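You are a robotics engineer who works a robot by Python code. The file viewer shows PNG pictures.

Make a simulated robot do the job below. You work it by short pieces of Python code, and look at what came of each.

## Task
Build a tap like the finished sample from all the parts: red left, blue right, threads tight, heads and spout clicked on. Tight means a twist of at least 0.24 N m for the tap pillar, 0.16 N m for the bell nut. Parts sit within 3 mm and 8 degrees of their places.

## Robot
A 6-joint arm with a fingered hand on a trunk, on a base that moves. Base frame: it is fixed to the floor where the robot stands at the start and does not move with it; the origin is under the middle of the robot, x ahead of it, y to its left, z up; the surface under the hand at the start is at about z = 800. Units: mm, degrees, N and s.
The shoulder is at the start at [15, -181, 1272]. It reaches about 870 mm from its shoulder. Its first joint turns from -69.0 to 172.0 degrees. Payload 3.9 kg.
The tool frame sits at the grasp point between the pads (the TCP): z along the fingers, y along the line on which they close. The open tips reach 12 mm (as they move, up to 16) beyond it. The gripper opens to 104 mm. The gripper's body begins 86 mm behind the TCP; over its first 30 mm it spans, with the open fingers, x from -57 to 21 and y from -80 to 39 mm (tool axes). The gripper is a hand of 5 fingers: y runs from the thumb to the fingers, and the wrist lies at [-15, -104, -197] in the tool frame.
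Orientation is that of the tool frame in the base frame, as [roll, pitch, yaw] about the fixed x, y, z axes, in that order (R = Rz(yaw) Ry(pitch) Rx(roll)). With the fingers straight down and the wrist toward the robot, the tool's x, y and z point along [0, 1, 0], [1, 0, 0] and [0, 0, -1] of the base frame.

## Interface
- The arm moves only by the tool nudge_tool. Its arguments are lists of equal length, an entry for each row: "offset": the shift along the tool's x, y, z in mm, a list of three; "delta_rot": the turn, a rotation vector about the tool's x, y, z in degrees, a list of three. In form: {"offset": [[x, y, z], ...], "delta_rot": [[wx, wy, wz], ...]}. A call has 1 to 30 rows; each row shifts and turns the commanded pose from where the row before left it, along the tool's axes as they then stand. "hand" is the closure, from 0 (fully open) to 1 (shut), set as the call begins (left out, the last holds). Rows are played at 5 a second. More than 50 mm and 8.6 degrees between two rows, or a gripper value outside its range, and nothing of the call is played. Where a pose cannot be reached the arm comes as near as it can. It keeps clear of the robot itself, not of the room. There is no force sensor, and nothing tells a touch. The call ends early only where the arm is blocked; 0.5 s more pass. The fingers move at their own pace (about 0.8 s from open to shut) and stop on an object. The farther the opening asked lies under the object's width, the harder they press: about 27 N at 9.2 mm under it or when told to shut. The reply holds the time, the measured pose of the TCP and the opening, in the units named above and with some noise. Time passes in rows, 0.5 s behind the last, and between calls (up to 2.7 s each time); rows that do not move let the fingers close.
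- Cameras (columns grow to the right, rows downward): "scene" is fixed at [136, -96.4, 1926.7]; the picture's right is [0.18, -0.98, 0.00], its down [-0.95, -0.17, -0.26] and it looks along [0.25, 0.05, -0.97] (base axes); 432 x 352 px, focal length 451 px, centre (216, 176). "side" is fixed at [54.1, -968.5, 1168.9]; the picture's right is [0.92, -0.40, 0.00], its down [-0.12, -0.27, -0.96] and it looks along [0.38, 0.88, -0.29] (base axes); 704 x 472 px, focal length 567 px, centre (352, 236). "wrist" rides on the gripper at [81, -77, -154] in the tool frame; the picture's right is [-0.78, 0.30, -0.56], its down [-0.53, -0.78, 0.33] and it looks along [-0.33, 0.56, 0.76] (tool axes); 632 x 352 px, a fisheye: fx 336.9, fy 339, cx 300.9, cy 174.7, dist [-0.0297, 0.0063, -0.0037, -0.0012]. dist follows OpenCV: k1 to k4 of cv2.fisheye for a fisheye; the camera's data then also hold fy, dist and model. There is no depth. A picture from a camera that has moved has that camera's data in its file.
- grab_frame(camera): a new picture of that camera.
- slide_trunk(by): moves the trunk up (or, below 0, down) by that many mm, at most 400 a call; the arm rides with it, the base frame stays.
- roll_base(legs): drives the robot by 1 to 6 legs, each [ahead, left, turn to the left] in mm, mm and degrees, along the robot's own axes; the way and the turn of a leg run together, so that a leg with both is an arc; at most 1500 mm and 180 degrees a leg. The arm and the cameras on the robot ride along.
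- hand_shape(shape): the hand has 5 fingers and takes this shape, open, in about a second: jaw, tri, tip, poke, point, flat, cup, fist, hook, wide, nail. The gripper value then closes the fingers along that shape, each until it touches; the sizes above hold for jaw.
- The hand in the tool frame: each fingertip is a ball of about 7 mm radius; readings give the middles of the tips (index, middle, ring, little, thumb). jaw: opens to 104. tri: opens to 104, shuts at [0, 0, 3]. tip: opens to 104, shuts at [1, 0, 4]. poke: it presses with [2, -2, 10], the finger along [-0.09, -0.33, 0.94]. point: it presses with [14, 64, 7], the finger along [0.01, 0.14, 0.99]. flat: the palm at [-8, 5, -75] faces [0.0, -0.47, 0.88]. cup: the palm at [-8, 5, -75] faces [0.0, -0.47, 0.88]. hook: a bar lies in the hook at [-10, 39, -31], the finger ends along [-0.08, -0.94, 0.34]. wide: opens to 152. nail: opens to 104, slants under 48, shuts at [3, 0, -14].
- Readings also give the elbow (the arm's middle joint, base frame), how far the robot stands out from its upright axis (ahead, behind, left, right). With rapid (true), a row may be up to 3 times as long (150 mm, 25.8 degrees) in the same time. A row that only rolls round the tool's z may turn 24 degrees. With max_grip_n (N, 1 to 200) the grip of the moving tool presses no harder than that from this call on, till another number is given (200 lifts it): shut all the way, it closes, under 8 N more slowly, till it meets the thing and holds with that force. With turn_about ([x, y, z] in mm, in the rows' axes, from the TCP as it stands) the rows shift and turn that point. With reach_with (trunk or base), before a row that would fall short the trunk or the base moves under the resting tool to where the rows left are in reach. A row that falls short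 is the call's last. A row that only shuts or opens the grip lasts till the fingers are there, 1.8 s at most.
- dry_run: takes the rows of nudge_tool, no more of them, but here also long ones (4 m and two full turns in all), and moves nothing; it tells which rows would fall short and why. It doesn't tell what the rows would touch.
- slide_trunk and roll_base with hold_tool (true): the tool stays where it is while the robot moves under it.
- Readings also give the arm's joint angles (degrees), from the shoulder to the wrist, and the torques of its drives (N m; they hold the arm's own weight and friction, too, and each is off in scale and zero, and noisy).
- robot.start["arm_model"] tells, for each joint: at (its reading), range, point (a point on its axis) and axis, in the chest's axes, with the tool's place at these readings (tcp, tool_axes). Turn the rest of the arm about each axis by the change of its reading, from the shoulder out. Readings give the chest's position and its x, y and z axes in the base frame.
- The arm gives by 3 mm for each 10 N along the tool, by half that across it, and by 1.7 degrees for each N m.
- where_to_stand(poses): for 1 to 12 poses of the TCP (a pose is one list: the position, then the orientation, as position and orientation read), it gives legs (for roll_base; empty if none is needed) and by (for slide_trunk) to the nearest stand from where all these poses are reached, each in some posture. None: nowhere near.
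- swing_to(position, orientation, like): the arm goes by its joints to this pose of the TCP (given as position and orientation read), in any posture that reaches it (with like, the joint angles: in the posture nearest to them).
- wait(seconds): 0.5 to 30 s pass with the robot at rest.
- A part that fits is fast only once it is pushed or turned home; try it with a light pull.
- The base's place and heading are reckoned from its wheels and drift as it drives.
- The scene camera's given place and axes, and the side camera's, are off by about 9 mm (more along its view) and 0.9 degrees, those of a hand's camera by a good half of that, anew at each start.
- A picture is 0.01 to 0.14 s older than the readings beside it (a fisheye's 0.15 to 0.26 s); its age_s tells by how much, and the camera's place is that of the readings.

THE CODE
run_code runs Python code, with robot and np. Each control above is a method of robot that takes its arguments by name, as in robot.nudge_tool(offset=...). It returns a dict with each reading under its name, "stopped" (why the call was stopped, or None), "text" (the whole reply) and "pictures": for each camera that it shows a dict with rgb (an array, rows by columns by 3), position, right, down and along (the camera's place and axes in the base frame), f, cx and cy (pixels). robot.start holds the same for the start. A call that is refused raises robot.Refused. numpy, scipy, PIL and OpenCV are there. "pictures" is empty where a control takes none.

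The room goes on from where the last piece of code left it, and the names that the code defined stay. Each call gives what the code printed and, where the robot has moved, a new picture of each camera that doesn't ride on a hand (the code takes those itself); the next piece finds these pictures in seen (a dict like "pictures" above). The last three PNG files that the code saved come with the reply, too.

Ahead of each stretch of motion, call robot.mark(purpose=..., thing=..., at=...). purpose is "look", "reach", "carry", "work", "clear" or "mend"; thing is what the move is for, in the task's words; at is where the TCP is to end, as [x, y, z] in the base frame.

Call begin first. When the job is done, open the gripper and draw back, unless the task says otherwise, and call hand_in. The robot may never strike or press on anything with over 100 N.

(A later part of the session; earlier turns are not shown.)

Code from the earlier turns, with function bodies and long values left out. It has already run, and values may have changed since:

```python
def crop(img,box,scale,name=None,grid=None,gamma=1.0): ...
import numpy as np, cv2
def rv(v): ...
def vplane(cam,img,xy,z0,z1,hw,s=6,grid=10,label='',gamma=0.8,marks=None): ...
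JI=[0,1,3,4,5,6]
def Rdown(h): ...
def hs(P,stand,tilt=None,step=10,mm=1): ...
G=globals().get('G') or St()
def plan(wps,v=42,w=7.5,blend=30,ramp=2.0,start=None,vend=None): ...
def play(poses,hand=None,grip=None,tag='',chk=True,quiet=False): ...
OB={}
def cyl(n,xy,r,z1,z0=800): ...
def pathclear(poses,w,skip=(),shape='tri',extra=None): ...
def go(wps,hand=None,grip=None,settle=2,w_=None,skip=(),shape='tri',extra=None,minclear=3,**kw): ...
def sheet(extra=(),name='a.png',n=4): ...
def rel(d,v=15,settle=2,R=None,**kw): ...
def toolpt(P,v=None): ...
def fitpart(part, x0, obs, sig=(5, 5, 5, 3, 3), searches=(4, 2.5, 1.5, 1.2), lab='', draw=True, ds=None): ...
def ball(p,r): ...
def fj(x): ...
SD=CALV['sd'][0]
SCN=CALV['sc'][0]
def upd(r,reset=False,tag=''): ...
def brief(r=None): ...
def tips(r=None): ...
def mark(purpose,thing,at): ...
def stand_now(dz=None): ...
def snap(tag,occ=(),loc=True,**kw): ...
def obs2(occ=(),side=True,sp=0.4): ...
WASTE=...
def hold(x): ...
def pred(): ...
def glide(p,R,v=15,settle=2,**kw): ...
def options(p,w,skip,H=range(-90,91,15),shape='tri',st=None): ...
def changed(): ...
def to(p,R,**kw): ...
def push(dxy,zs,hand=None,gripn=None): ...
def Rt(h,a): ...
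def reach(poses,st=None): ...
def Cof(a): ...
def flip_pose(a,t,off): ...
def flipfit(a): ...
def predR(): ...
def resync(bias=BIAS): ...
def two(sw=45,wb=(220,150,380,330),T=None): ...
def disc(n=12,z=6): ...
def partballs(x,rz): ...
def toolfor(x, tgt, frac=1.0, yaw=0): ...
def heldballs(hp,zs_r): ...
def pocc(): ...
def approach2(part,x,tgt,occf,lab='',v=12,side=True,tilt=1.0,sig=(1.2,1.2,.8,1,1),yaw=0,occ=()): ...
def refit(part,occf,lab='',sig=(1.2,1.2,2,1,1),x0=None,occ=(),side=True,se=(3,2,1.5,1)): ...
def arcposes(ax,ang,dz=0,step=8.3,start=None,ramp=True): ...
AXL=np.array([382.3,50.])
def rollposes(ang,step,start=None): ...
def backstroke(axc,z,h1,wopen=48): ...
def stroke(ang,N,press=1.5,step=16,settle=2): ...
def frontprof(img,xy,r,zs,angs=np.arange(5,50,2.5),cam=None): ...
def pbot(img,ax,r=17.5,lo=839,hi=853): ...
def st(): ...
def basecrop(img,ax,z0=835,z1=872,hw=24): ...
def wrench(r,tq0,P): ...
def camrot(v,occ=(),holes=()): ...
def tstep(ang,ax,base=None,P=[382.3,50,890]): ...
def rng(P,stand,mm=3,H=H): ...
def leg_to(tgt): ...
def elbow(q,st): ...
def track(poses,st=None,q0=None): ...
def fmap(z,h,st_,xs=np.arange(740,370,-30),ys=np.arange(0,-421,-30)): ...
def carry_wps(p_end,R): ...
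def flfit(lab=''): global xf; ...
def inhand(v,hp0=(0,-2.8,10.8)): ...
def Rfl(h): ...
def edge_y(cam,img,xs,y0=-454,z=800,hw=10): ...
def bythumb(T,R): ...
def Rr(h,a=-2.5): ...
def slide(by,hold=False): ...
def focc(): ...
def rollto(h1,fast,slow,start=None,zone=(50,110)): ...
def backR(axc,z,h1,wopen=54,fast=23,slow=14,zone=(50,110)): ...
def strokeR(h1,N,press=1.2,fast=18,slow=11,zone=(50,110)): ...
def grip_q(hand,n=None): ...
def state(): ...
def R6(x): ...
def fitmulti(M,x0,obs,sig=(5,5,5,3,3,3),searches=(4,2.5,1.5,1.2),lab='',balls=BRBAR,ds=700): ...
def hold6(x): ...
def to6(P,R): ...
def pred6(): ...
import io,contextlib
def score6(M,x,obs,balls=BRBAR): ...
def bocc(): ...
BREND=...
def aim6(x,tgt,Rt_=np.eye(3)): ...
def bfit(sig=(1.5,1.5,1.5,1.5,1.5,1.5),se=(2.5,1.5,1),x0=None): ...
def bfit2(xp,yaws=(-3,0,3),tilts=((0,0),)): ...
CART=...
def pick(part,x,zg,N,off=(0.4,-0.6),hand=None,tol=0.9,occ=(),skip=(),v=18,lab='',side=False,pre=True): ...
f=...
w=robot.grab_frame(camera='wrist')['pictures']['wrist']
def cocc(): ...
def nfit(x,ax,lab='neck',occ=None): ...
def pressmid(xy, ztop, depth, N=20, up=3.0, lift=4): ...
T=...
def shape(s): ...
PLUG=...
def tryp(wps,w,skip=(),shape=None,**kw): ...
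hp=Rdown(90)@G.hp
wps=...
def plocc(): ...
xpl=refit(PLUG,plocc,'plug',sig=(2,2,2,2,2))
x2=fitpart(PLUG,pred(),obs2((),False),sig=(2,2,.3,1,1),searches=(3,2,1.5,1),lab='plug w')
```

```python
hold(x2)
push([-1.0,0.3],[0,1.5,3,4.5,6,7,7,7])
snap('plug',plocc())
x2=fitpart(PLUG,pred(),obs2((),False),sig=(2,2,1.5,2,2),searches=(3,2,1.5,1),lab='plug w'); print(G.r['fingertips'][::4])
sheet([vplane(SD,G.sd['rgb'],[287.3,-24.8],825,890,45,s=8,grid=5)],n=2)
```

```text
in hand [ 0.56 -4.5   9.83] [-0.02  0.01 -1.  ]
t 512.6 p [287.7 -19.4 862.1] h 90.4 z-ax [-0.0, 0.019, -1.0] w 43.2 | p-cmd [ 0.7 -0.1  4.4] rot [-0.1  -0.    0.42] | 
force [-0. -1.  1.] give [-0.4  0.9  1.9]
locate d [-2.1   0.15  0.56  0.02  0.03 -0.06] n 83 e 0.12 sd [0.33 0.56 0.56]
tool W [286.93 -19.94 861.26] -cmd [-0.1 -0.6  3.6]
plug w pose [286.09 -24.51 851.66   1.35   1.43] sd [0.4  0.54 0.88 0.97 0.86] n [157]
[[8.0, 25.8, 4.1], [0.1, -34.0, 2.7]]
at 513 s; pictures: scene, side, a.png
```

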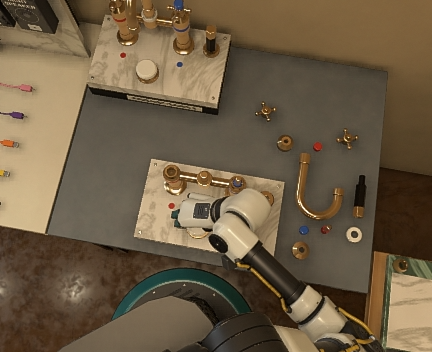

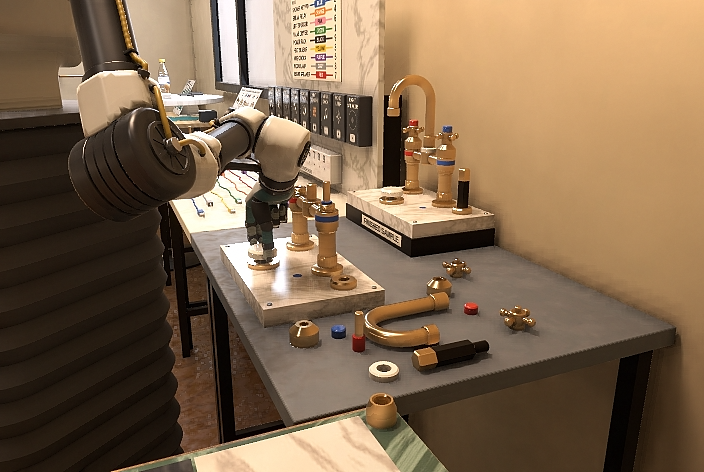

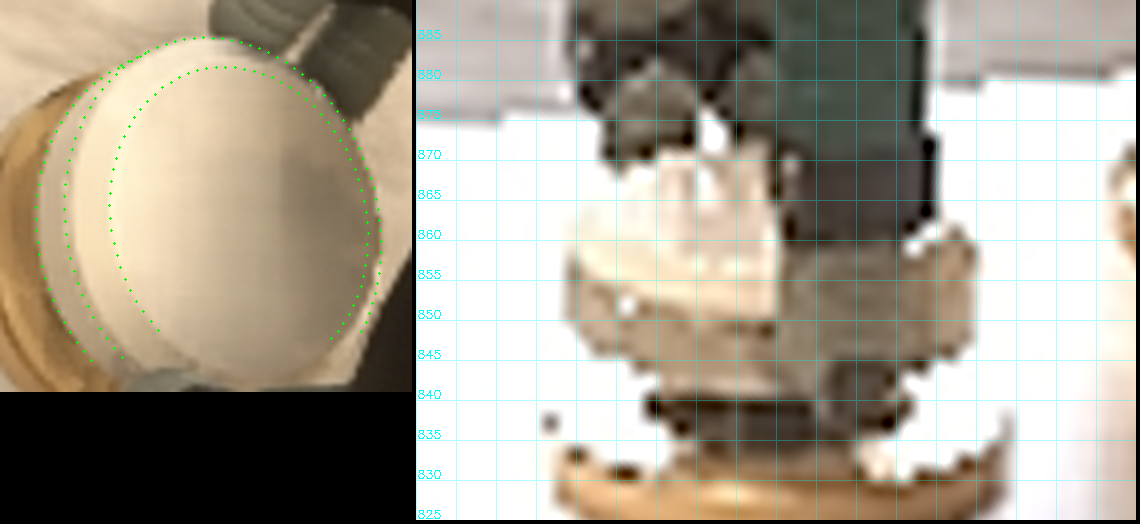

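```python
mark('work','plug',[287.3,-24.8,858])
push([0.5,0],[2,4,5.5,6,6,6])
snap('plug',plocc())
x3=fitpart(PLUG,pred()+[0,0,1,0,0],obs2((),False),sig=(2,2,1.5,2,2),searches=(3,2,1.5,1),lab='plug w'); print(G.r['fingertips'][::4])
sheet([vplane(SD,G.sd['rgb'],[287.3,-24.8],825,890,45,s=8,grid=5)],n=2)
```

```text
t 513.9 p [288.8 -19.  858.3] h 90.3 z-ax [0.002, 0.017, -1.0] w 43.2 | p-cmd [1.3 0.3 6.6] rot [-0.2  -0.1   0.32] | 
force [-0.5 -1.6  5.5] give [0.6 0.4 2.2]
locate d [-0.45 -1.67  0.18 -0.02  0.01 -0.09] n 87 e 0.11 sd [0.32 0.58 0.53]
tool W [287.74 -20.31 858.23] -cmd [ 0.2 -1.   6.5]
plug w pose [286.93 -24.81 850.63   2.35   1.15] sd [0.42 0.54 0.86 1.03 0.93] n [164]
[[7.8, 25.1, 2.9], [-0.9, -34.7, 2.9]]
at 514 s; pictures: scene, side, a.png
```

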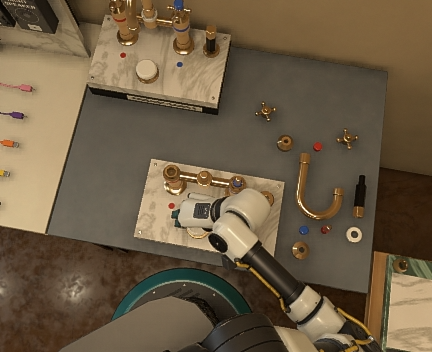

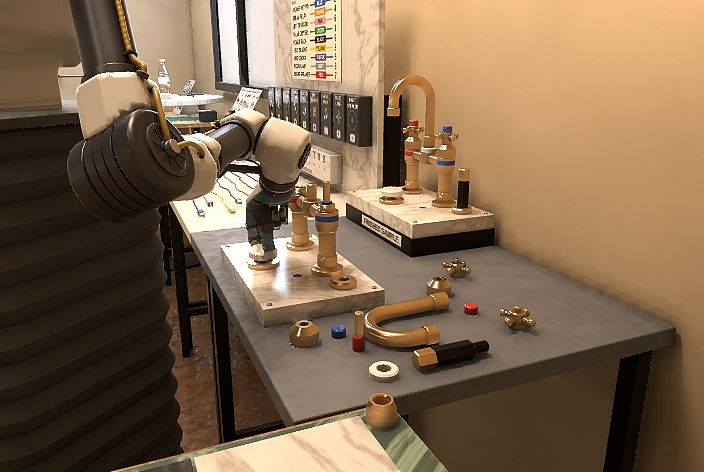

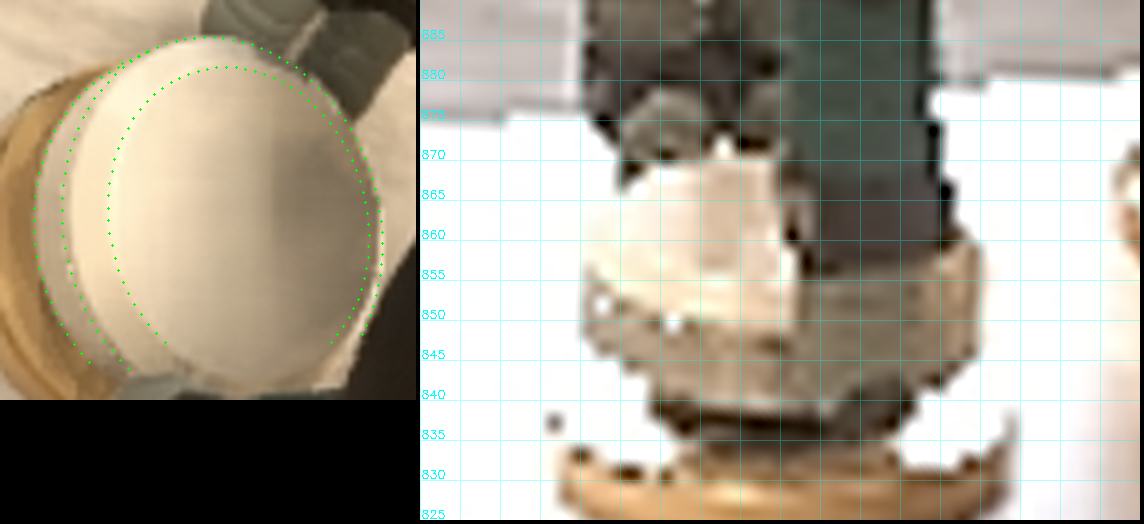

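```python
cyl('plug.i',[287.3,-24.8],26.5,862,838)
res=[]
for bx in (-130,-115,-100,-85):
  for by in (70,85,100,115):
    for bh in (5,15,25):
        s_=(bx,by,bh,72); a=rng([382.3,-100,952],s_); b=rng([382.3,-100,1005],s_)
        if a and b: res.append((a[1]-a[0],bx,by,bh,a,b))
res.sort(reverse=True)
for r_ in res[:14]:
    s_=(r_[1],r_[2],r_[3],72); print(r_,'bell1',hs(T['bell1'],s_),'L',hs([382.3,50,1005],s_),'spray',hs(T['spray'],s_),'cartR',hs(T['cartR'],s_))
```

```text
(190, -85, 115, 15, (-80, 110), (-60, 110)) bell1 [(-70, 40)] L [(30, 90)] spray [(-100, 20)] cartR [(-130, 10), (40, 140)]
(190, -85, 100, 15, (-80, 110), (-70, 110)) bell1 [(-70, 40)] L [(40, 90)] spray [(-100, 30)] cartR [(-130, 140)]
(190, -100, 115, 15, (-80, 110), (-70, 110)) bell1 [(-60, 30)] L [(30, 90)] spray [(-90, 20)] cartR [(-140, 120)]
(190, -100, 100, 15, (-80, 110), (-70, 100)) bell1 [(-60, 30)] L [(40, 90)] spray [(-90, 20)] cartR [(-130, 150)]
(190, -100, 70, 25, (-60, 130), (-50, 10)) bell1 [(-80, 50)] L [(20, 110)] spray [(-120, 40)] cartR [(-120, -30), (80, 160)]
(190, -115, 115, 15, (-80, 110), (-70, 100)) bell1 [(-40, 20)] L [(30, 90)] spray [(-80, 10)] cartR [(-160, 100)]
(190, -115, 100, 15, (-80, 110), (-70, 100)) bell1 [(-40, 20)] L [(30, 90)] spray [(-80, 10)] cartR [(-150, 110)]
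(190, -115, 85, 25, (-70, 120), (-50, 10)) bell1 [(-70, 40)] L [(10, 110)] spray [(-100, 30)] cartR [(-130, -30), (70, 150)]
(190, -115, 85, 15, (-80, 110), (-70, 100)) bell1 [(-50, 30)] L [(40, 90)] spray [(-90, 20)] cartR [(-140, 130)]
(190, -115, 70, 25, (-70, 120), (-50, 20)) bell1 [(-70, 40)] L [(20, 110)] spray [(-110, 30)] cartR [(-120, -20), (80, 150)]
(190, -130, 115, 15, (-80, 110), (-70, 100)) bell1 [(-30, 10)] L [(20, 90)] spray [(-70, 0)] cartR [(-160, 90)]
(190, -130, 100, 15, (-80, 110), (-70, 100)) bell1 [(-30, 10)] L [(30, 90)] spray [(-80, 10)] cartR [(-160, 100)]
(190, -130, 85, 25, (-70, 120), (-50, 10)) bell1 [(-60, 30)] L [(0, 110)] spray [(-100, 20)] cartR [(-130, -20), (70, 160)]
(190, -130, 70, 25, (-70, 120), (-50, 30)) bell1 [(-60, 40)] L [(10, 110)] spray [(-100, 30)] cartR [(-130, -10), (70, 150)]
at 514 s; pictures: none, as the robot has not moved
```

```python
mark('clear','plug',[280,-20,905])
play([(G.pc,G.Rc),(G.pc+[0,0,2],G.Rc),(G.pc+[0,0,12],G.Rc),(G.pc+[0,0,30],G.Rc),(G.pc+[0,0,45],G.Rc),(G.pc+[0,0,48],G.Rc),(G.pc+[0,0,48],G.Rc)],hand=0.40)
snap('plug',[ball([287.3,-24.8,856],30)])
x3=fitpart(PLUG,np.r_[287.3,-24.8,850,0,0],obs2((),True),sig=(2,2,2,2,2),searches=(3,2,1.5,1),lab='plug'); sheet([vplane(SD,G.sd['rgb'],[287.3,-24.8],825,890,45,s=6,grid=5)])
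print(leg_to((-95,105,15)))
```

```text
t 516.1 p [290.1 -20.2 903.6] h 90.3 z-ax [0.002, 0.019, -1.0] w 61.5 | p-cmd [ 2.6 -0.9  3.9] rot [-0.1  -0.1   0.32] | 
locate d [-0.78 -0.05 -0.81  0.    0.04 -0.03] n 111 e 0.12 sd [0.37 0.53 0.56]
tool W [288.95 -20.74 902.79] -cmd [ 1.5 -1.4  3.1]
plug pose [287.7  -24.5  849.64   0.87  -0.14] sd [0.2  0.19 0.35 0.71 0.7 ] n [179, 174]
[20.8, 119.4, -23.22]
at 516 s; pictures: scene, side, a.png
```

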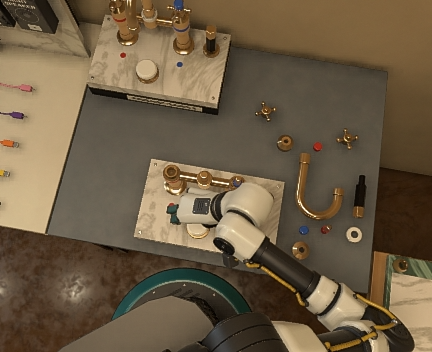

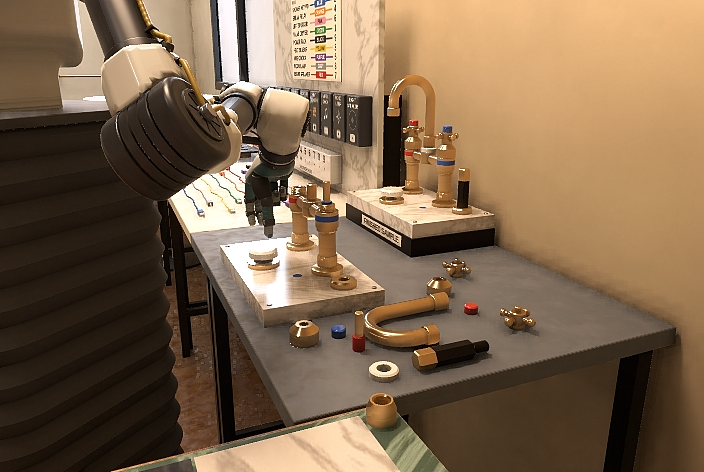

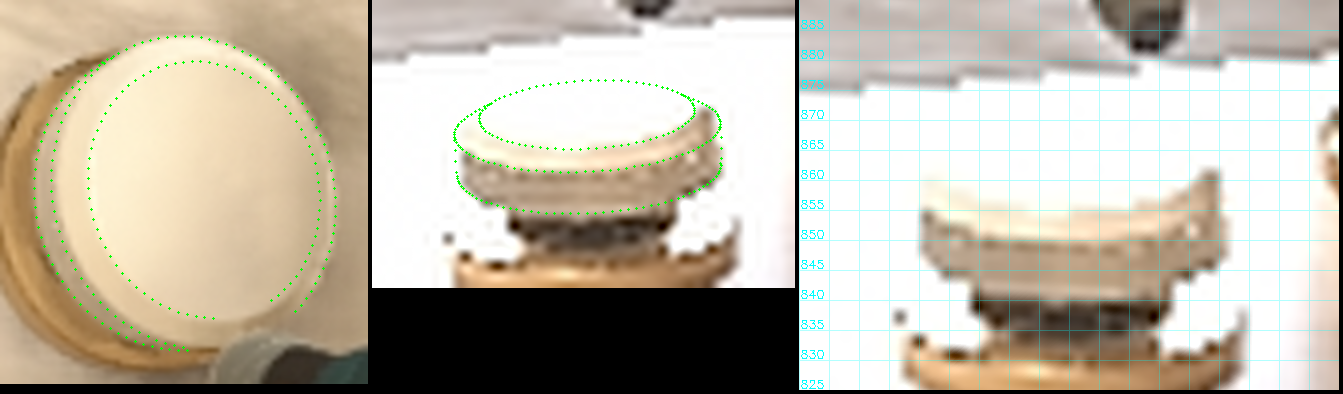

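```python
mark('reach','red cartridge',[338.5,-332,844])
r=robot.roll_base(legs=[leg_to((-95,105,15))]); upd(r,True); brief(); print(r['stopped'])
shape('tip')
snap('newT',newT=True); print(stand_now())
s=changed()
sd=G.sd
x=fitpart(CART,np.r_[338.5,-332,800,0,0],[(SD,sd['rgb'],[],0.45),(SCN,s['rgb'],[],0.45)],sig=(5,5,.5,.2,.2),searches=(3,2,1.5,1),lab='cartR'); sheet()
xcR=x
```

```text
t 518.4 p [220.5 -37.2 903.1] h 67.3 z-ax [0.009, 0.017, -1.0] w 61.5 | p-cmd [0. 0. 0.] rot [0. 0. 0.] | 
None
t 519.3 p [220.4 -37.2 903.1] h 67.3 z-ax [0.009, 0.017, -1.0] w 96.6 | p-cmd [-0.1 -0.   0. ] rot [0. 0. 0.] | 
locate d [ 0.05 -1.03  0.19 -0.01 -0.02 -0.15] n 98 e 0.22 sd [0.68 1.19 0.97]
T 0.77 [ 1.8  1.3 -0.6]
tool W [220.93 -37.24 902.72] -cmd [ 0.2  1.3 -0.4]
(np.float64(-89.59770150667399), np.float64(108.03615022509194), np.float64(15.27105887603972), 70.51546391752586)
cartR pose [ 339.4  -333.05  800.35    0.01   -0.  ] sd [0.29 0.43 0.33 0.2  0.19] n [121, 109]
at 528 s; pictures: scene, side, c.png, a.png
```

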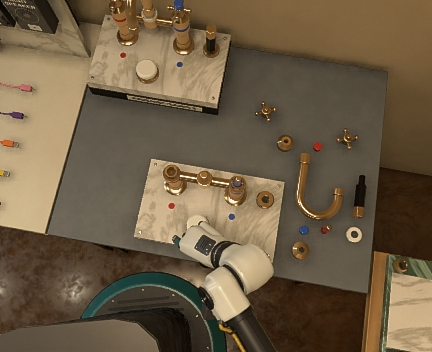

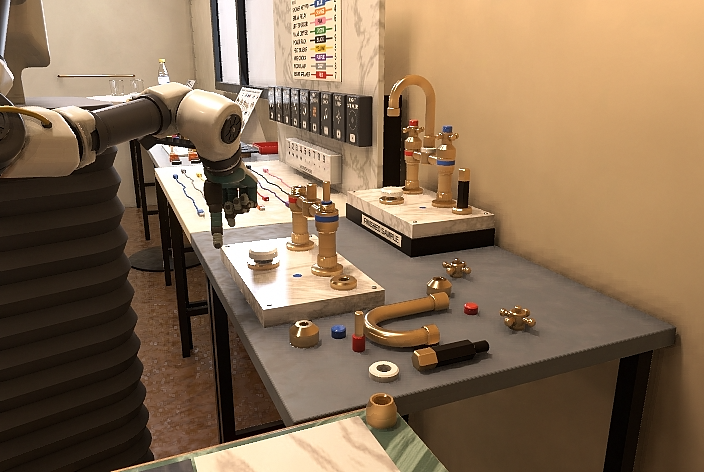

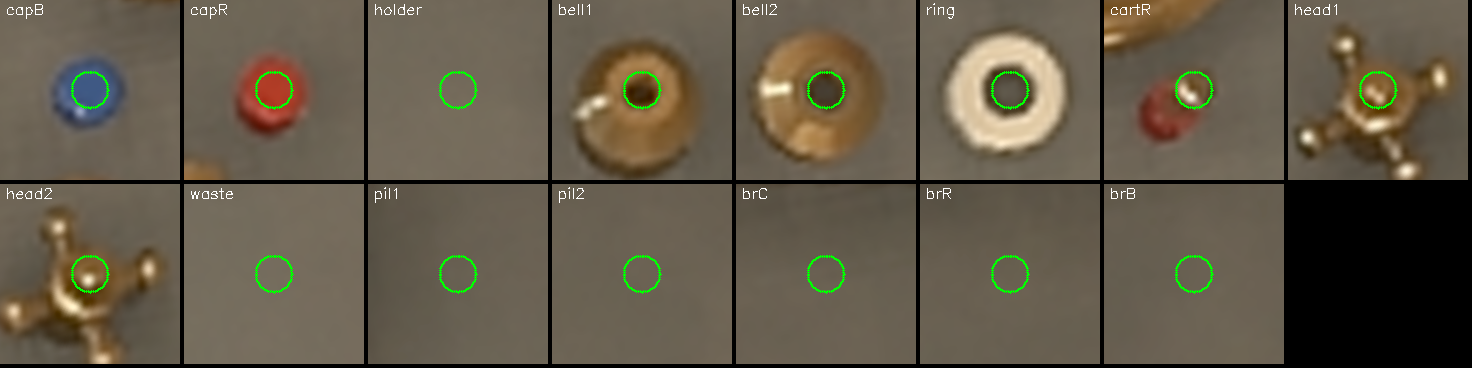

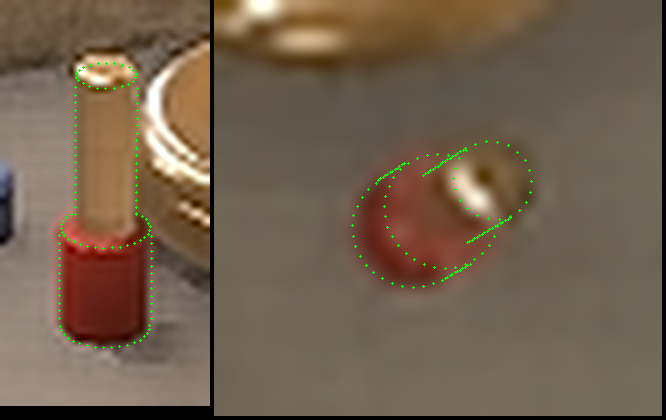

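```python
options([339.4,-333,844],36,('cartR',),H=range(30,100,15),shape='tip')
wps=[([240,-150,905],Rdown(64)),([310,-290,900],Rdown(60)),([339,-333,878],Rdown(60))]
P=tryp(wps,36,('cartR',))
go(wps,hand=0.68,shape='tip',skip=('cartR',),settle=3)
snap('cartR',loc=False); x=fitpart(CART,xcR,obs2((),False),sig=(4,4,.6,.2,.2),searches=(4,3,2,1.5,1),lab='cartR'); print(toolpt(x[:3])); sheet(); xcR=x
```

```text
reach [(-130, 10), (40, 140)] [(30, 9.7, 'spout'), (45, 11.1, 'spout'), (60, 13.8, 'spout'), (75, 18.0, 'spout'), (90, 22.8, 'spout')]
10 q2 [ 42.  58.  83.  81. 107. 104. 102.  98.  79.  76.] 
margin [  8.  10.  -8.  -6. -32. -29. -27. -23.  -4.  -1.] err 53.1
[(39.7, 'plug.i'), (44.7, 'spout'), (57.3, 'waste.pin')]
clear [(40.2, 'plug.i'), (44.9, 'spout'), (57.8, 'waste.pin')] 10
Traceback (most recent call last):
  File "code224", line 4, in <module>
    go(wps,hand=0.68,shape='tip',skip=('cartR',),settle=3)
    ~~^^^^^^^^^^^^^^^^^^^^^^^^^^^^^^^^^^^^^^^^^^^^^^^^^^^^
  File "code39", line 7, in go
    if t: raise RuntimeError('dry run: '+t)
          ^^^^^^^^^^^^^^^^^^^^^^^^^^^^^^^^^
RuntimeError: dry run: row 3, 4, 5, 6, 7, 8 (row 3: the arm can't take that pose from this posture; short by 18.0 mm and 1.0 degrees; another posture of the arm reaches the last pose; with reach_with the robot looks for a place from which the rows are in reach)
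at 530 s; pictures: scene, side
```

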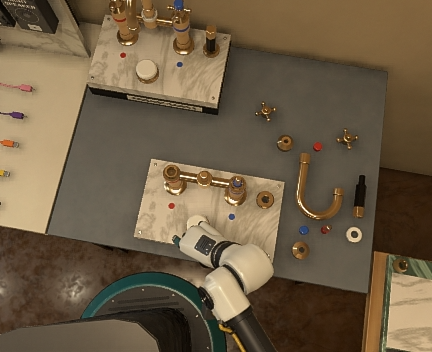

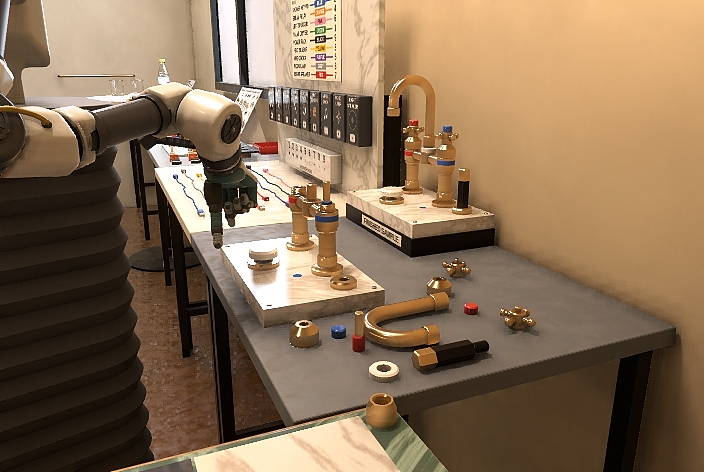

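```python
def maps(zs,hsl,st_=None,xs=np.arange(560,199,-30),ys=np.arange(80,-441,-20)):
    st_=st_ or stand_now()
    for z in zs:
        M=[fmap(z,h,st_,xs,ys) for h in hsl]; print('z',z,' '.join(('h%d'%h).ljust(len(ys)) for h in hsl))
        for i,x in enumerate(xs): print('%5d'%x,' '.join(m[i] for m in M))
maps((845,890,1005),(-60,-20,20,60,100))
print(np.arange(80,-441,-20))
```

```text
z 845 h-60                        h-20                        h20                         h60                         h100                       
  560 ..ooo++############+oo..... +######################o... ###################o....... #########+o................ ...........................
  530 o++#####################oo. +++######################+. ######################..... ##############+............ ...........................
  500 o++++###################### oo++####################### +#######################... #################+......... +++#++oo...................
  470 oooo+++#################### ooo+++##################### ++#######################+. ####################....... ############+..............
  440 oooooo++################### ooooo++#################### o++######################## ######################..... ################o..........
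  410 ooooooo++################## oooooo+#################### oo++####################### #######################+... ###################........
  380 .ooooooo++################# ooooooo+################### ooo++###################### #########################.. #####################......
  350 ..ooooooo++################ ..oooooo+################## oooo+################++++++ +#########################. #######################....
  320 ....oooooo+################ ...ooooo++##############+++ ooooo+############+oooo.... o+################+++++#### ########################...
  290 .....oooooo+############### ....ooooo+###########+..... .ooooo+##########oo........ oo+############+oooooooo++# +########################+.
  260 ......oooooo+###########+.. ......oooo+#########....... ..oooo+#########o.......... oo+###########oooooooooooo+ +#########################+
  230 ........oooo+##########.... .......ooo+#######+........ ...oooo+#######............ ooo+#########o..........ooo o+#############++oooo+++###
  200 .........oooo+########..... ........ooo+#####+......... ....ooo+######+............ oooo########+.............o oo+##########+ooooooooooo++
z 890 h-60                        h-20                        h20                         h60                         h100                       
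  560 oo+####################+o.. +########################o. #####################o..... #############+............. ...........................
  530 +++#######################+ +++######################## #######################+... #################.......... ...........................
  500 oo+++###################### oo++####################### +########################+. ###################+....... ###########+...............
  470 oooo+++#################### oooo++##################### ++######################### ######################..... ###############+...........
  440 oooooo++################### ooooo+##################### o++######################## #######################o... ##################+........
  410 .oooooo++################## oooooo+#################### oo++#################+++++# #########################.. #####################......
  380 ..oooooo++################# .oooooo+##############+oooo ooo+##############+oooooooo ##########################. ######################+....
  350 ...oooooo++###############+ ...ooooo+###########....... oooo+###########+o........o +##############++oooooo++## ########################...
  320 .....ooooo+############o... ....oooo+#########......... .oooo+#########............ o+###########+oooooooooooo+ #########################+.
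  290 ......ooooo+#########o..... .....oooo+#######.......... ..oooo########............. oo+#########o...........ooo ################+++++++####
  260 .......ooooo+#######....... ......oooo######........... ...ooo+######.............. oo+########o............... +############+ooooooooooo+#
  230 ........oooo+######........ .......ooo+#####........... ....ooo#####............... ooo+######o................ o+#########+oo.........oooo
  200 .........oooo+#####........ ........ooo####............ .....oo++###............... .ooo#+####................. oo########oo.............oo
z 1005 h-60                        h-20                        h20                         h60                         h100                       
  560 ++######################### ++######################### ########################+.. ##################......... o+++++o....................
  530 o+++####################### o++######################## ##########################+ ####################+...... #############..............
  500 ooo++###################### oo++####################### +########################## #######################.... #++++++++++++++++..........
  470 oooo++##################### oooo+################+ooooo ++################+ooooooo+ ########################+.. ++++++++++++++++++++.......
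  440 .ooooo+#################### .oooo+############+........ o++############o..........o ##################++++####. oo++++++++######++++oo.....
  410 ..ooooo+####+++#######+.... ..oooo+#########o.......... oo+##########.............. #############+ooooooooooo+# ..o++++#############++o....
  380 ....oooo+#+++++++###....... ...oooo+#######............ ooo+#######+............... ###########o............ooo ...+++#################+o..
  350 .....oooo++++++++#......... ....ooo+######............. .ooo+#####................. +########+................. ...++#########+oooooooo+++.
  320 ......oooo++ooo+#.......... .....ooo+##++.............. ..ooo+++++................. o#######................... ...+#######+oo.........ooo+
  290 .......ooo++o..+........... ......ooo++o............... ...ooo..................... o++++++.................... ...+#####oo...............o
  260 ........ooo+o..+........... .......oo.................. ........................... ooo........................ ...#####o..................
  230 .........ooo+.............. ........................... ........................... ........................... ...++++....................
  200 ..........oo............... ........................... ........................... ........................... ...........................
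[  80   60   40   20    0  -20  -40  -60  -80 -100 -120 -140 -160 -180 -200 -220 -240 -260 -280 -300 -320 -340 -360 -380 -400 -420 -440]
at 530 s; pictures: none, as the robot has not moved
```

```python
wps=[([275,-90,900],Rdown(90)),([300,-190,890],Rdown(102)),([335,-300,885],Rdown(102)),([339,-333,878],Rdown(100))]
P=tryp(wps,36,('cartR',))
t=track(P); q_=np.zeros(7); q_[JI]=t[-1,:6]
wps2=[([345,-330,890],Rdown(100)),([420,-280,950],Rdown(90)),([462,-150,1003],Rdown(72)),([445,0,1006],Rdown(62)),([382.3,50,1003],Rdown(60))]
P2=plan(wps2,start=(np.array([339,-333,844.]),Rdown(100))); t=track(P2,q0=q_); print(t[:,1].round(0),t[:,7].round(0)); print(pathclear(P2,9,('cartR',),'tip'))
```

```text
11 q2 [39. 45. 50. 52. 57. 60. 61. 61. 59. 58. 57.] 
margin [ 9. 12. 17. 23. 18. 15. 14. 14. 16. 17. 18.] err 0.0
[(25.1, 'brB'), (28.9, 'plug.i'), (30.0, 'brB.n')]
[53. 57. 57. 56. 54. 53. 51. 47. 43. 37. 29. 21. 14.  9.  6.] [21. 18. 18. 19. 20. 22. 24. 27. 26. 25. 22. 19. 16. 13. 12.]
[(29.0, 'bell2'), (31.2, 'spout'), (34.5, 'plate')]
at 530 s; pictures: none, as the robot has not moved
```

```python
go(wps,hand=0.68,shape='tip',skip=('cartR',),settle=3)
snap('cartR',loc=False); x=fitpart(CART,xcR,obs2((),False),sig=(4,4,.6,.2,.2),searches=(4,3,2,1.5,1),lab='cartR'); print(toolpt(x[:3]))
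x_=fitpart(CART,x,obs2((),True),sig=(4,4,.6,.2,.2),searches=(3,2,1.5,1),lab='cartR both'); sheet(); xcR=x
```

```text
clear [(25.1, 'brB'), (29.2, 'plug.i'), (30.0, 'brB.n')] 11
t 536.3 p [ 340.8 -332.2  879.1] h 100.1 z-ax [-0.005, -0.001, -1.0] w 30.2 | p-cmd [1.8 0.8 1.1] rot [-0.05  0.3   0.07] | 
tool W [ 340.69 -332.25  879.66] -cmd [1.7 0.7 1.7]
cartR pose [ 337.15 -331.17  800.32    0.05   -0.  ] sd [0.24 0.32 0.58 0.19 0.18] n [121]
[ 3.08  1.82 79.34]
cartR both pose [ 337.18 -331.18  800.41    0.07    0.02] sd [0.22 0.28 0.41 0.18 0.18] n [121, 74]
at 536 s; pictures: scene, side, a.png
```

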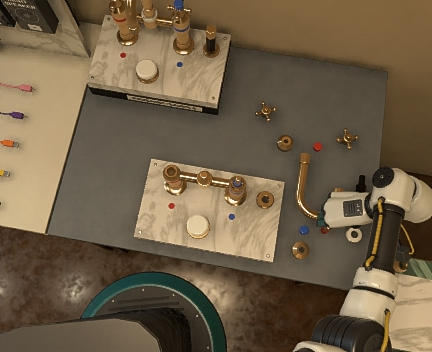

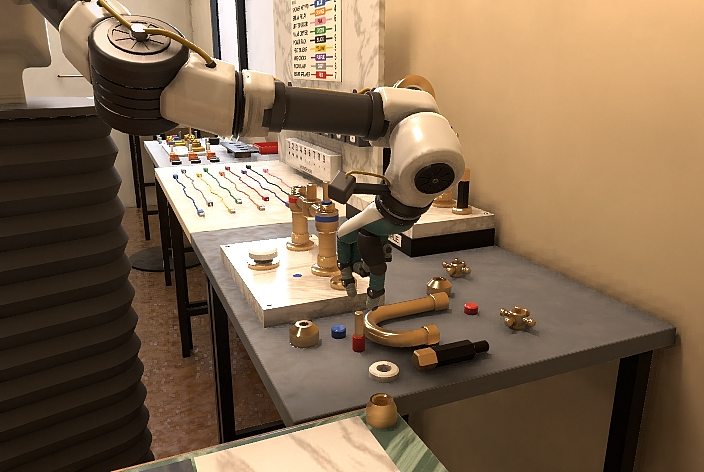

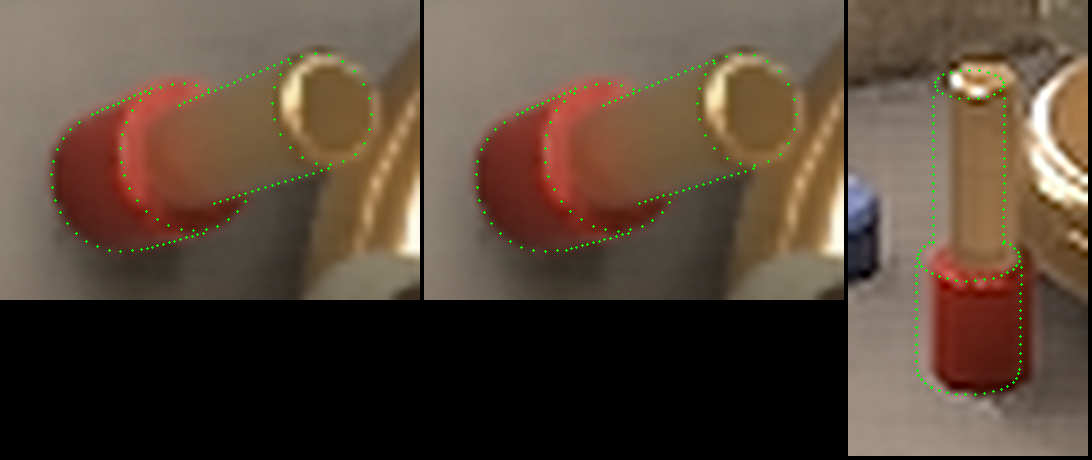

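```python
xcR=pick(CART,xcR,41,7,off=(-0.5,-0.8),hand=0.68,tol=0.8,skip=('cartR',),lab='cartR'); sheet(); print(G.r['width'])
```

```text
clear [(23.5, 'capB'), (27.5, 'bell2'), (29.2, 'spout')] 4
t 537.6 p [ 334.9 -329.3  844. ] h 100.1 z-ax [-0.005, 0.001, -1.0] w 30.2 | p-cmd [0.  1.8 0.8] rot [0.05 0.31 0.07] | 
tool W [ 335.21 -329.29  844.27] -cmd [0.3 1.8 1.1]
cartR pose [ 338.9  -330.98  800.38    0.06    0.  ] sd [0.26 0.34 0.56 0.19 0.18] n [97]
off [-2.8 -1.5 -0.6]
t 538.3 p [ 337.5 -331.6  845.7] h 100.1 z-ax [-0.005, -0.001, -1.0] w 30.2 | p-cmd [-0.1  0.4  2.5] rot [-0.05  0.3   0.07] | 
tool W [ 337.07 -329.47  844.84] -cmd [-0.5  2.5  1.7]
cartR pose [ 338.3  -329.82  800.43    0.07   -0.01] sd [0.26 0.34 0.56 0.19 0.18] n [105]
off [-0.7  0.3 -0.1]
t 540.1 p [ 337.3 -331.5  845.6] h 100.1 z-ax [-0.005, -0.001, -1.0] w 6.6 | p-cmd [-0.3  0.5  2.4] rot [-0.05  0.3   0.07] | 
[[1.3, 9.6, 4.1], [-0.4, -11.6, 2.8]]
tool W [ 336.91 -329.39  844.75] -cmd [-0.6  2.6  1.6]
cartR pose [ 338.64 -331.17  800.39   -2.1    -0.06] sd [0.32 0.4  0.75 0.57 0.46] n [87]
in hand [-1.6  -1.88 44.35] [-0.    0.03 -1.  ]
6.6
at 540 s; pictures: scene, side, a.png
```

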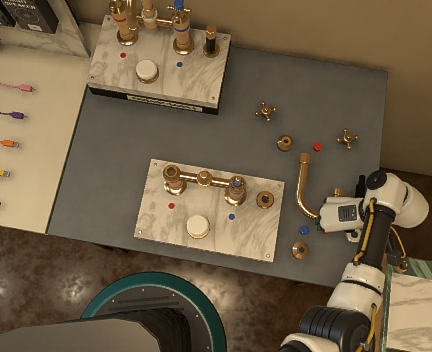

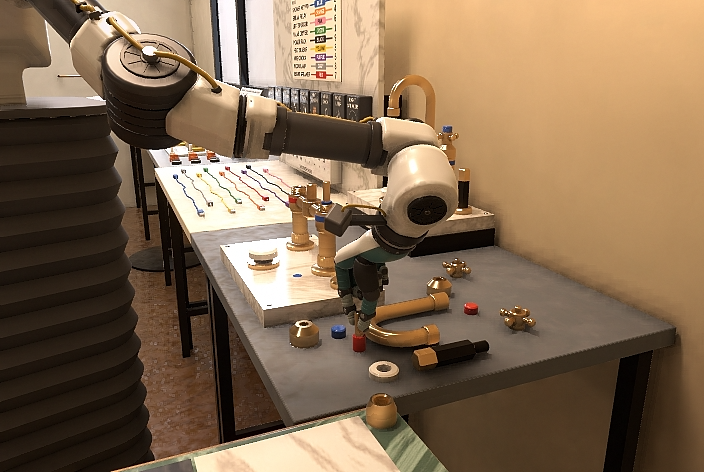

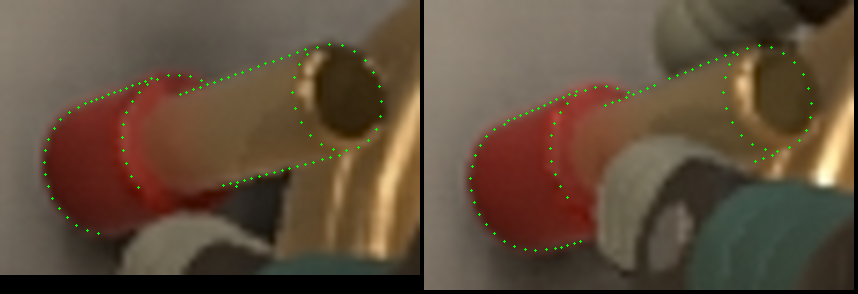

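```python
def ftavg(n=8):
    L=[robot.grab_frame(camera='wrist') for i in range(n)]
    return np.mean([l['fingertips'] for l in L],0).round(2),np.mean([l['width'] for l in L]).round(1)
f,w=ftavg(); print(f[[0,4]],w)
snap('cartR',loc=False); x=fitpart(CART,xcR,obs2((),False),sig=(2,2,.5,2,2),searches=(2,1.5,1),lab='cartR'); hold(x)
sheet([vplane(SD,G.sd['rgb'],x[:2],795,875,30,s=6)]); crop(G.v['rgb'],(220,190,340,290),8,'b.png')
```

```text
Traceback (most recent call last):
  File "code229", line 4, in <module>
    f,w=ftavg(); print(f[[0,4]],w)
        ~~~~~^^
  File "code229", line 3, in ftavg
    return np.mean([l['fingertips'] for l in L],0).round(2),np.mean([l['width'] for l in L]).round(1)
                    ~^^^^^^^^^^^^^^
KeyError: 'fingertips'
at 540 s; pictures: none, as the robot has not moved
```

```python
snap('cartR',loc=False); x=fitpart(CART,xcR,obs2((),False),sig=(2,2,.5,2,2),searches=(2,1.5,1),lab='cartR'); hold(x)
sheet([vplane(SD,G.sd['rgb'],x[:2],795,875,30,s=6)]); crop(G.v['rgb'],(220,190,340,290),8,'b.png')
```

```text
tool W [ 336.91 -329.39  844.75] -cmd [-0.6  2.6  1.6]
cartR pose [ 338.7  -331.37  800.39   -2.49   -0.05] sd [0.27 0.33 0.49 0.51 0.42] n [87]
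in hand [-1.62 -2.08 44.35] [-0.    0.04 -1.  ]
at 540 s; pictures: a.png, b.png
```

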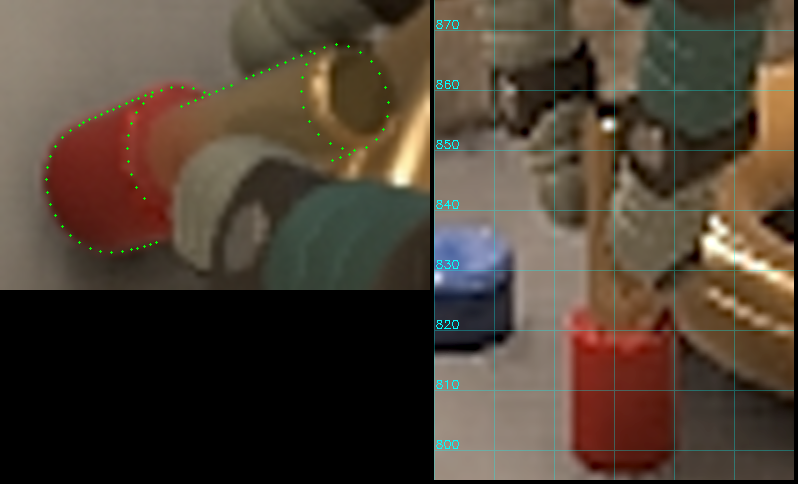

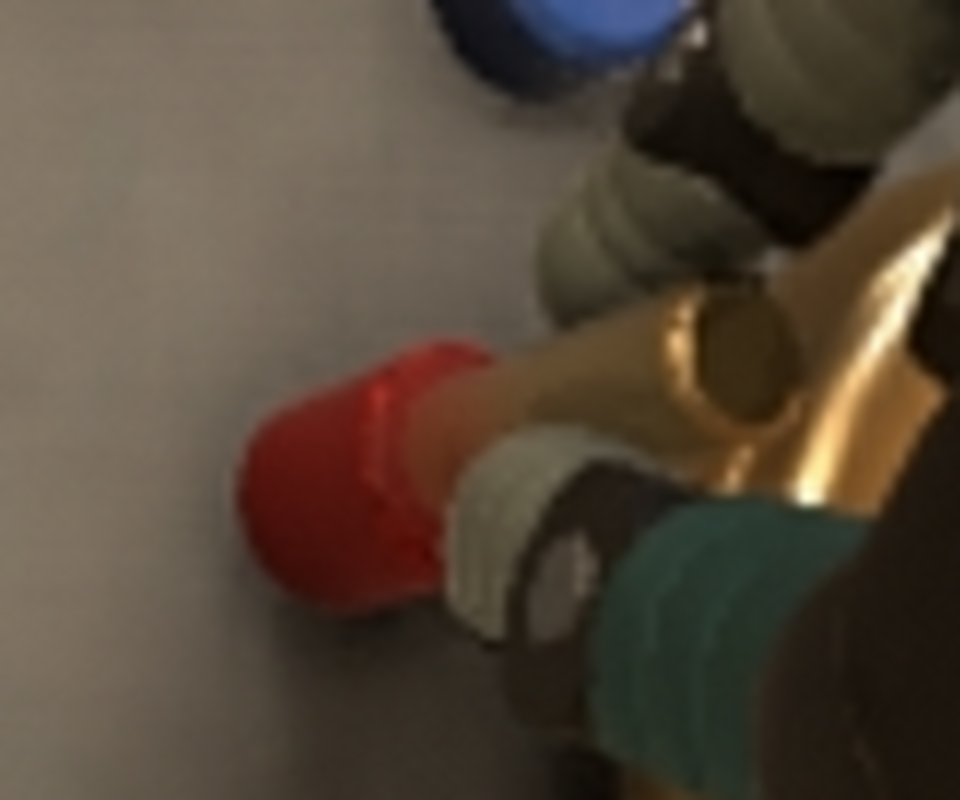

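```python
OB.pop('cartR')
mark('carry','red cartridge',[382.3,50,978])
play([(G.pc+[0,0,z],G.Rc) for z in (4,14,26,36,40,40,40)],chk=False)
snap('cartR',loc=False); x=fitpart(CART,pred(),obs2((),False),sig=(2,2,1,3,3),searches=(3,2,1.5,1),lab='cartR'); hold(x); print(G.r['fingertips'][::4]); sheet()
```

```text
t 541.8 p [ 336.5 -330.   885.1] h 100.1 z-ax [-0.005, -0.001, -1.0] w 6.6 | p-cmd [-1.   2.   1.9] rot [-0.05  0.3   0.07] | 
tool W [ 335.62 -330.89  883.33] -cmd [-1.9  1.1  0.2]
cartR pose [ 337.3  -332.77  838.96   -2.61    0.38] sd [0.34 0.44 0.92 0.52 0.41] n [89]
in hand [-1.48 -1.97 44.38] [-0.01  0.04 -1.  ]
[[1.3, 9.6, 4.1], [-0.4, -11.6, 2.8]]
at 542 s; pictures: scene, side, a.png
```

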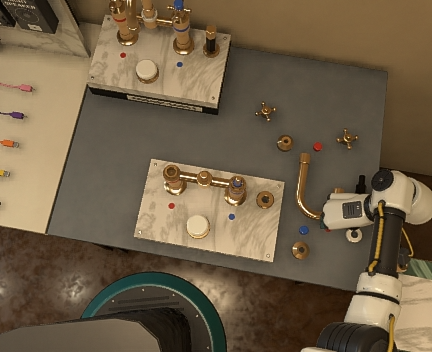

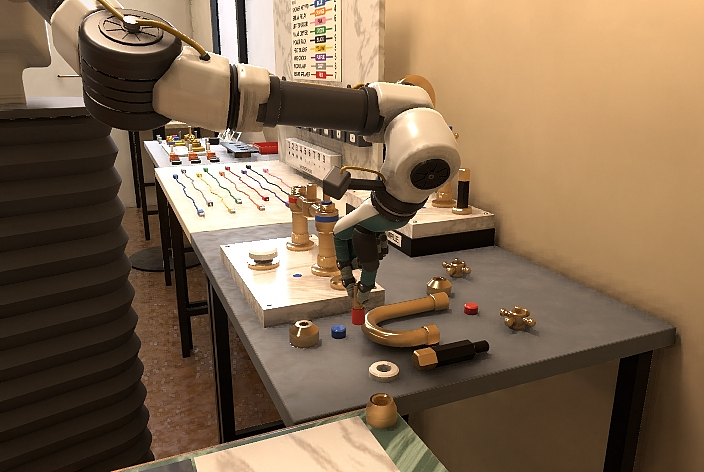

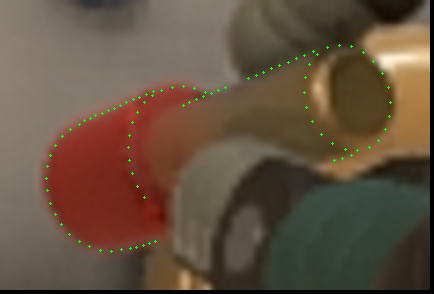

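```python
def upright(h,frac=1.0):
    R=Rdown(h); n=R@G.ha; ax=np.cross(n,[0,0,1]); s=np.linalg.norm(ax)
    return rv(ax/max(s,1e-9)*np.degrees(np.arctan2(s,n[2]))*frac)@R
Rf=upright(60,0.8); pf=np.r_[AXL,961]-Rf@G.hp
wps=[([420,-280,950],Rdown(90)),([462,-150,1005],Rdown(72)),([445,0,1010],upright(62,.5)),(pf,Rf)]
ex=heldballs(G.hp,[(5,9),(15,9)])
go(wps,shape='tip',settle=3,v=38,blend=40,extra=ex)
x=refit(CART,cocc,'cR',sig=(2,2,1.5,2,2)); a,b=nfit(x,AXL); sheet()
```

```text
clear [(5.0, 'brR.n'), (19.0, 'brR'), (23.1, 'bridge.bar')] 15
t 545.5 p [ 381.9   55.4 1005.3] h 60.4 z-ax [0.021, 0.02, -1.0] w 8.0 | p-cmd [ 0.9  4.  -0.1] rot [-0.2   0.12  0.38] | 
locate d [ 0.   -0.02  0.58  0.   -0.01  0.  ] n 141 e 0.20 sd [0.53 0.54 0.53]
tool W [ 382.23   54.22 1005.14] -cmd [ 1.3  2.8 -0.3]
pred [383.46  52.54 960.75  -0.69   0.5 ]
cR pose [382.25  52.26 961.47  -0.34   1.39] sd [0.37 0.24 0.44 0.37 0.57] n [91, 92]
in hand [-0.58 -2.8  43.63] [-0.03  0.04 -1.  ]
neck pose [383.65  50.95 912.12   0.02   0.05] sd [0.22 0.18 0.26 0.19 0.19] n [165, 222]
neck w pose [383.8   50.86 912.     0.03   0.02] sd [0.21 0.17 0.1  0.19 0.2 ] n [164]
at 546 s; pictures: scene, side, a.png
```

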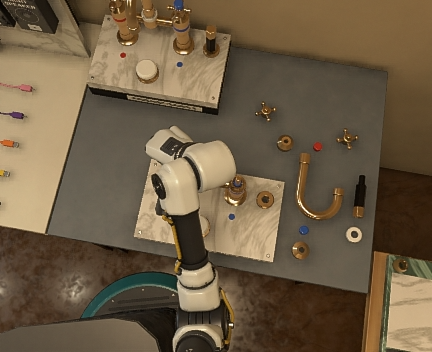

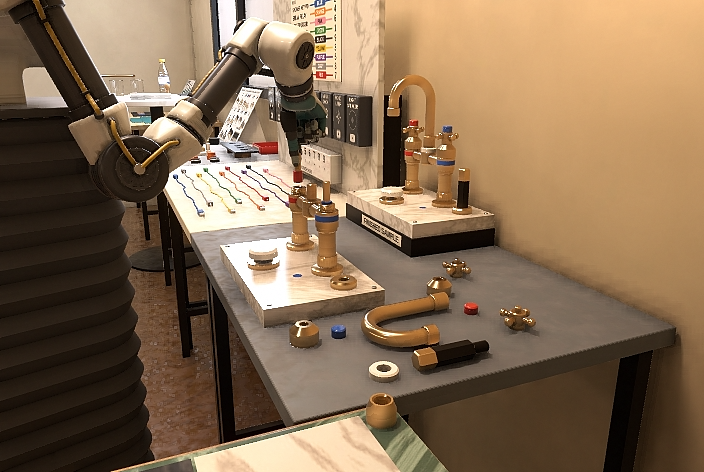

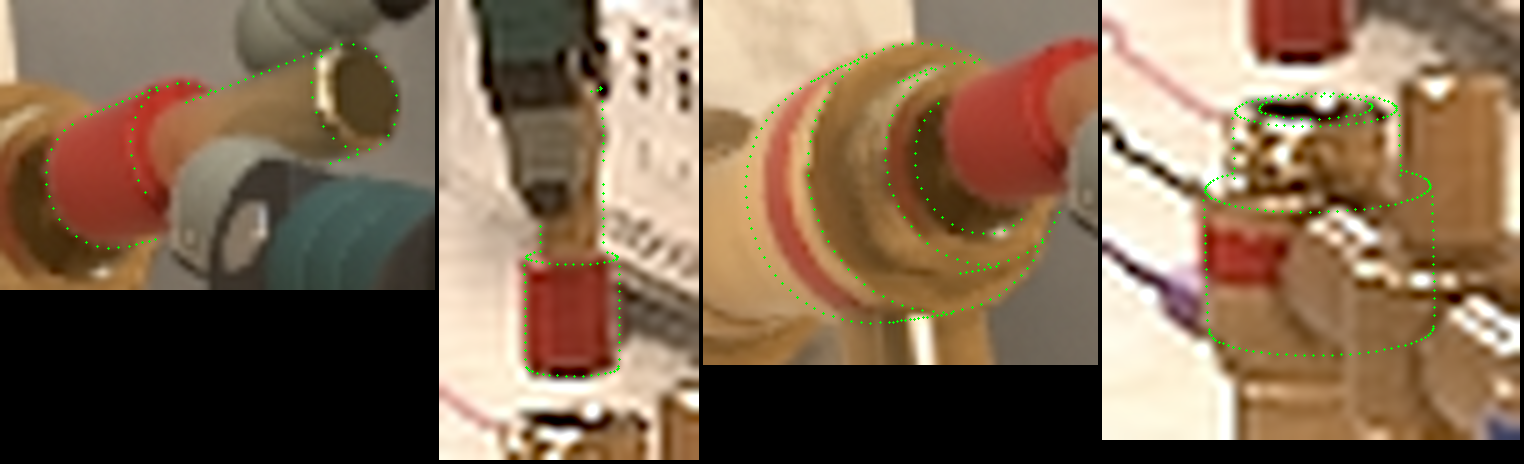

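```python
def relfit(part,x,tpart,xt,sig=(1.5,1.5,.4,1.5,1.5),lab='',se=(2.5,1.5,1)):
    with contextlib.redirect_stdout(io.StringIO()):
        xw=fitpart(part,x,obs2((),False),sig=sig,searches=se,lab=lab)
        tw=fitpart(tpart,xt,obs2([(part,xw)],False),sig=(2,2,.1,.2,.2),searches=(3,2,1.5,1),lab='tgt')
        xs=fitpart(part,xw,obs2((),True)[1:],sig=(1.5,1.5,1.5,.5,.5),searches=se,lab=lab)
        ts=fitpart(tpart,xt,obs2([(part,xs)],True)[1:],sig=(1.5,1.5,.3,.2,.2),searches=(2,1.5,1),lab='tgt')
    d=tw[:2]-xw[:2]; u=(np.array(xt[:3])-SD.pos)[:2]; u/=np.linalg.norm(u); rt=np.array([u[1],-u[0]])
    print('wrist: part',xw.round(2),'tgt',tw[:3].round(2),'d',d.round(2),' | across side view: wrist %.2f side %.2f'%(d@rt,(ts[:2]-xs[:2])@rt),'side z %.2f'%(xs[2]-(ts[2]-xt[2])), 'rt',rt.round(2))
    return xw,tw
xw,tw=relfit(CART,x*[1,1,1,0,0]+[1,1,0,0,0],BREND,np.r_[AXL,912,0,0],lab='cR'); sheet()
```

```text
wrist: part [383.43  52.77 961.44   0.26   0.2 ] tgt [383.84  50.87 912.  ] d [ 0.41 -1.91]  | across side view: wrist 0.97 side 0.97 side z 961.25 rt [ 0.95 -0.31]
at 546 s; pictures: a.png
```

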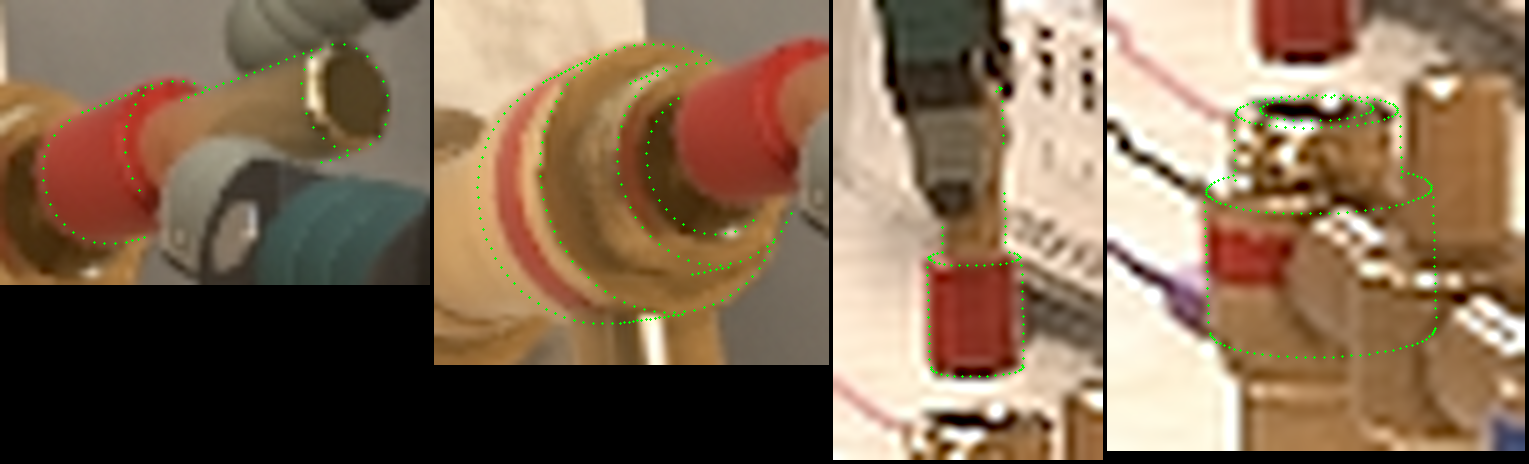

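```python
hold(xw)
rel(np.array([0.4,-1.6,-7.5]),v=10,settle=3)
snap('cR',cocc()); xw,tw=relfit(CART,pred(),BREND,np.r_[AXL,912,0,0],lab='cR'); sheet()
```

```text
in hand [-1.35 -1.76 43.69] [-0.01  0.02 -1.  ]
t 547.0 p [380.9  51.8 998.8] h 60.4 z-ax [0.021, 0.02, -1.0] w 8.0 | p-cmd [-0.5  1.9  0.9] rot [-0.2   0.12  0.38] | 
locate d [ 0.41  0.03  0.11 -0.01 -0.02  0.09] n 139 e 0.19 sd [0.52 0.53 0.5 ]
tool W [381.97  51.58 998.47] -cmd [0.6 1.8 0.6]
wrist: part [383.14  50.34 954.73   0.34   0.32] tgt [383.46  51.   912.  ] d [0.32 0.66]  | across side view: wrist 0.10 side 0.60 side z 955.21 rt [ 0.95 -0.31]
at 547 s; pictures: scene, side, a.png
```

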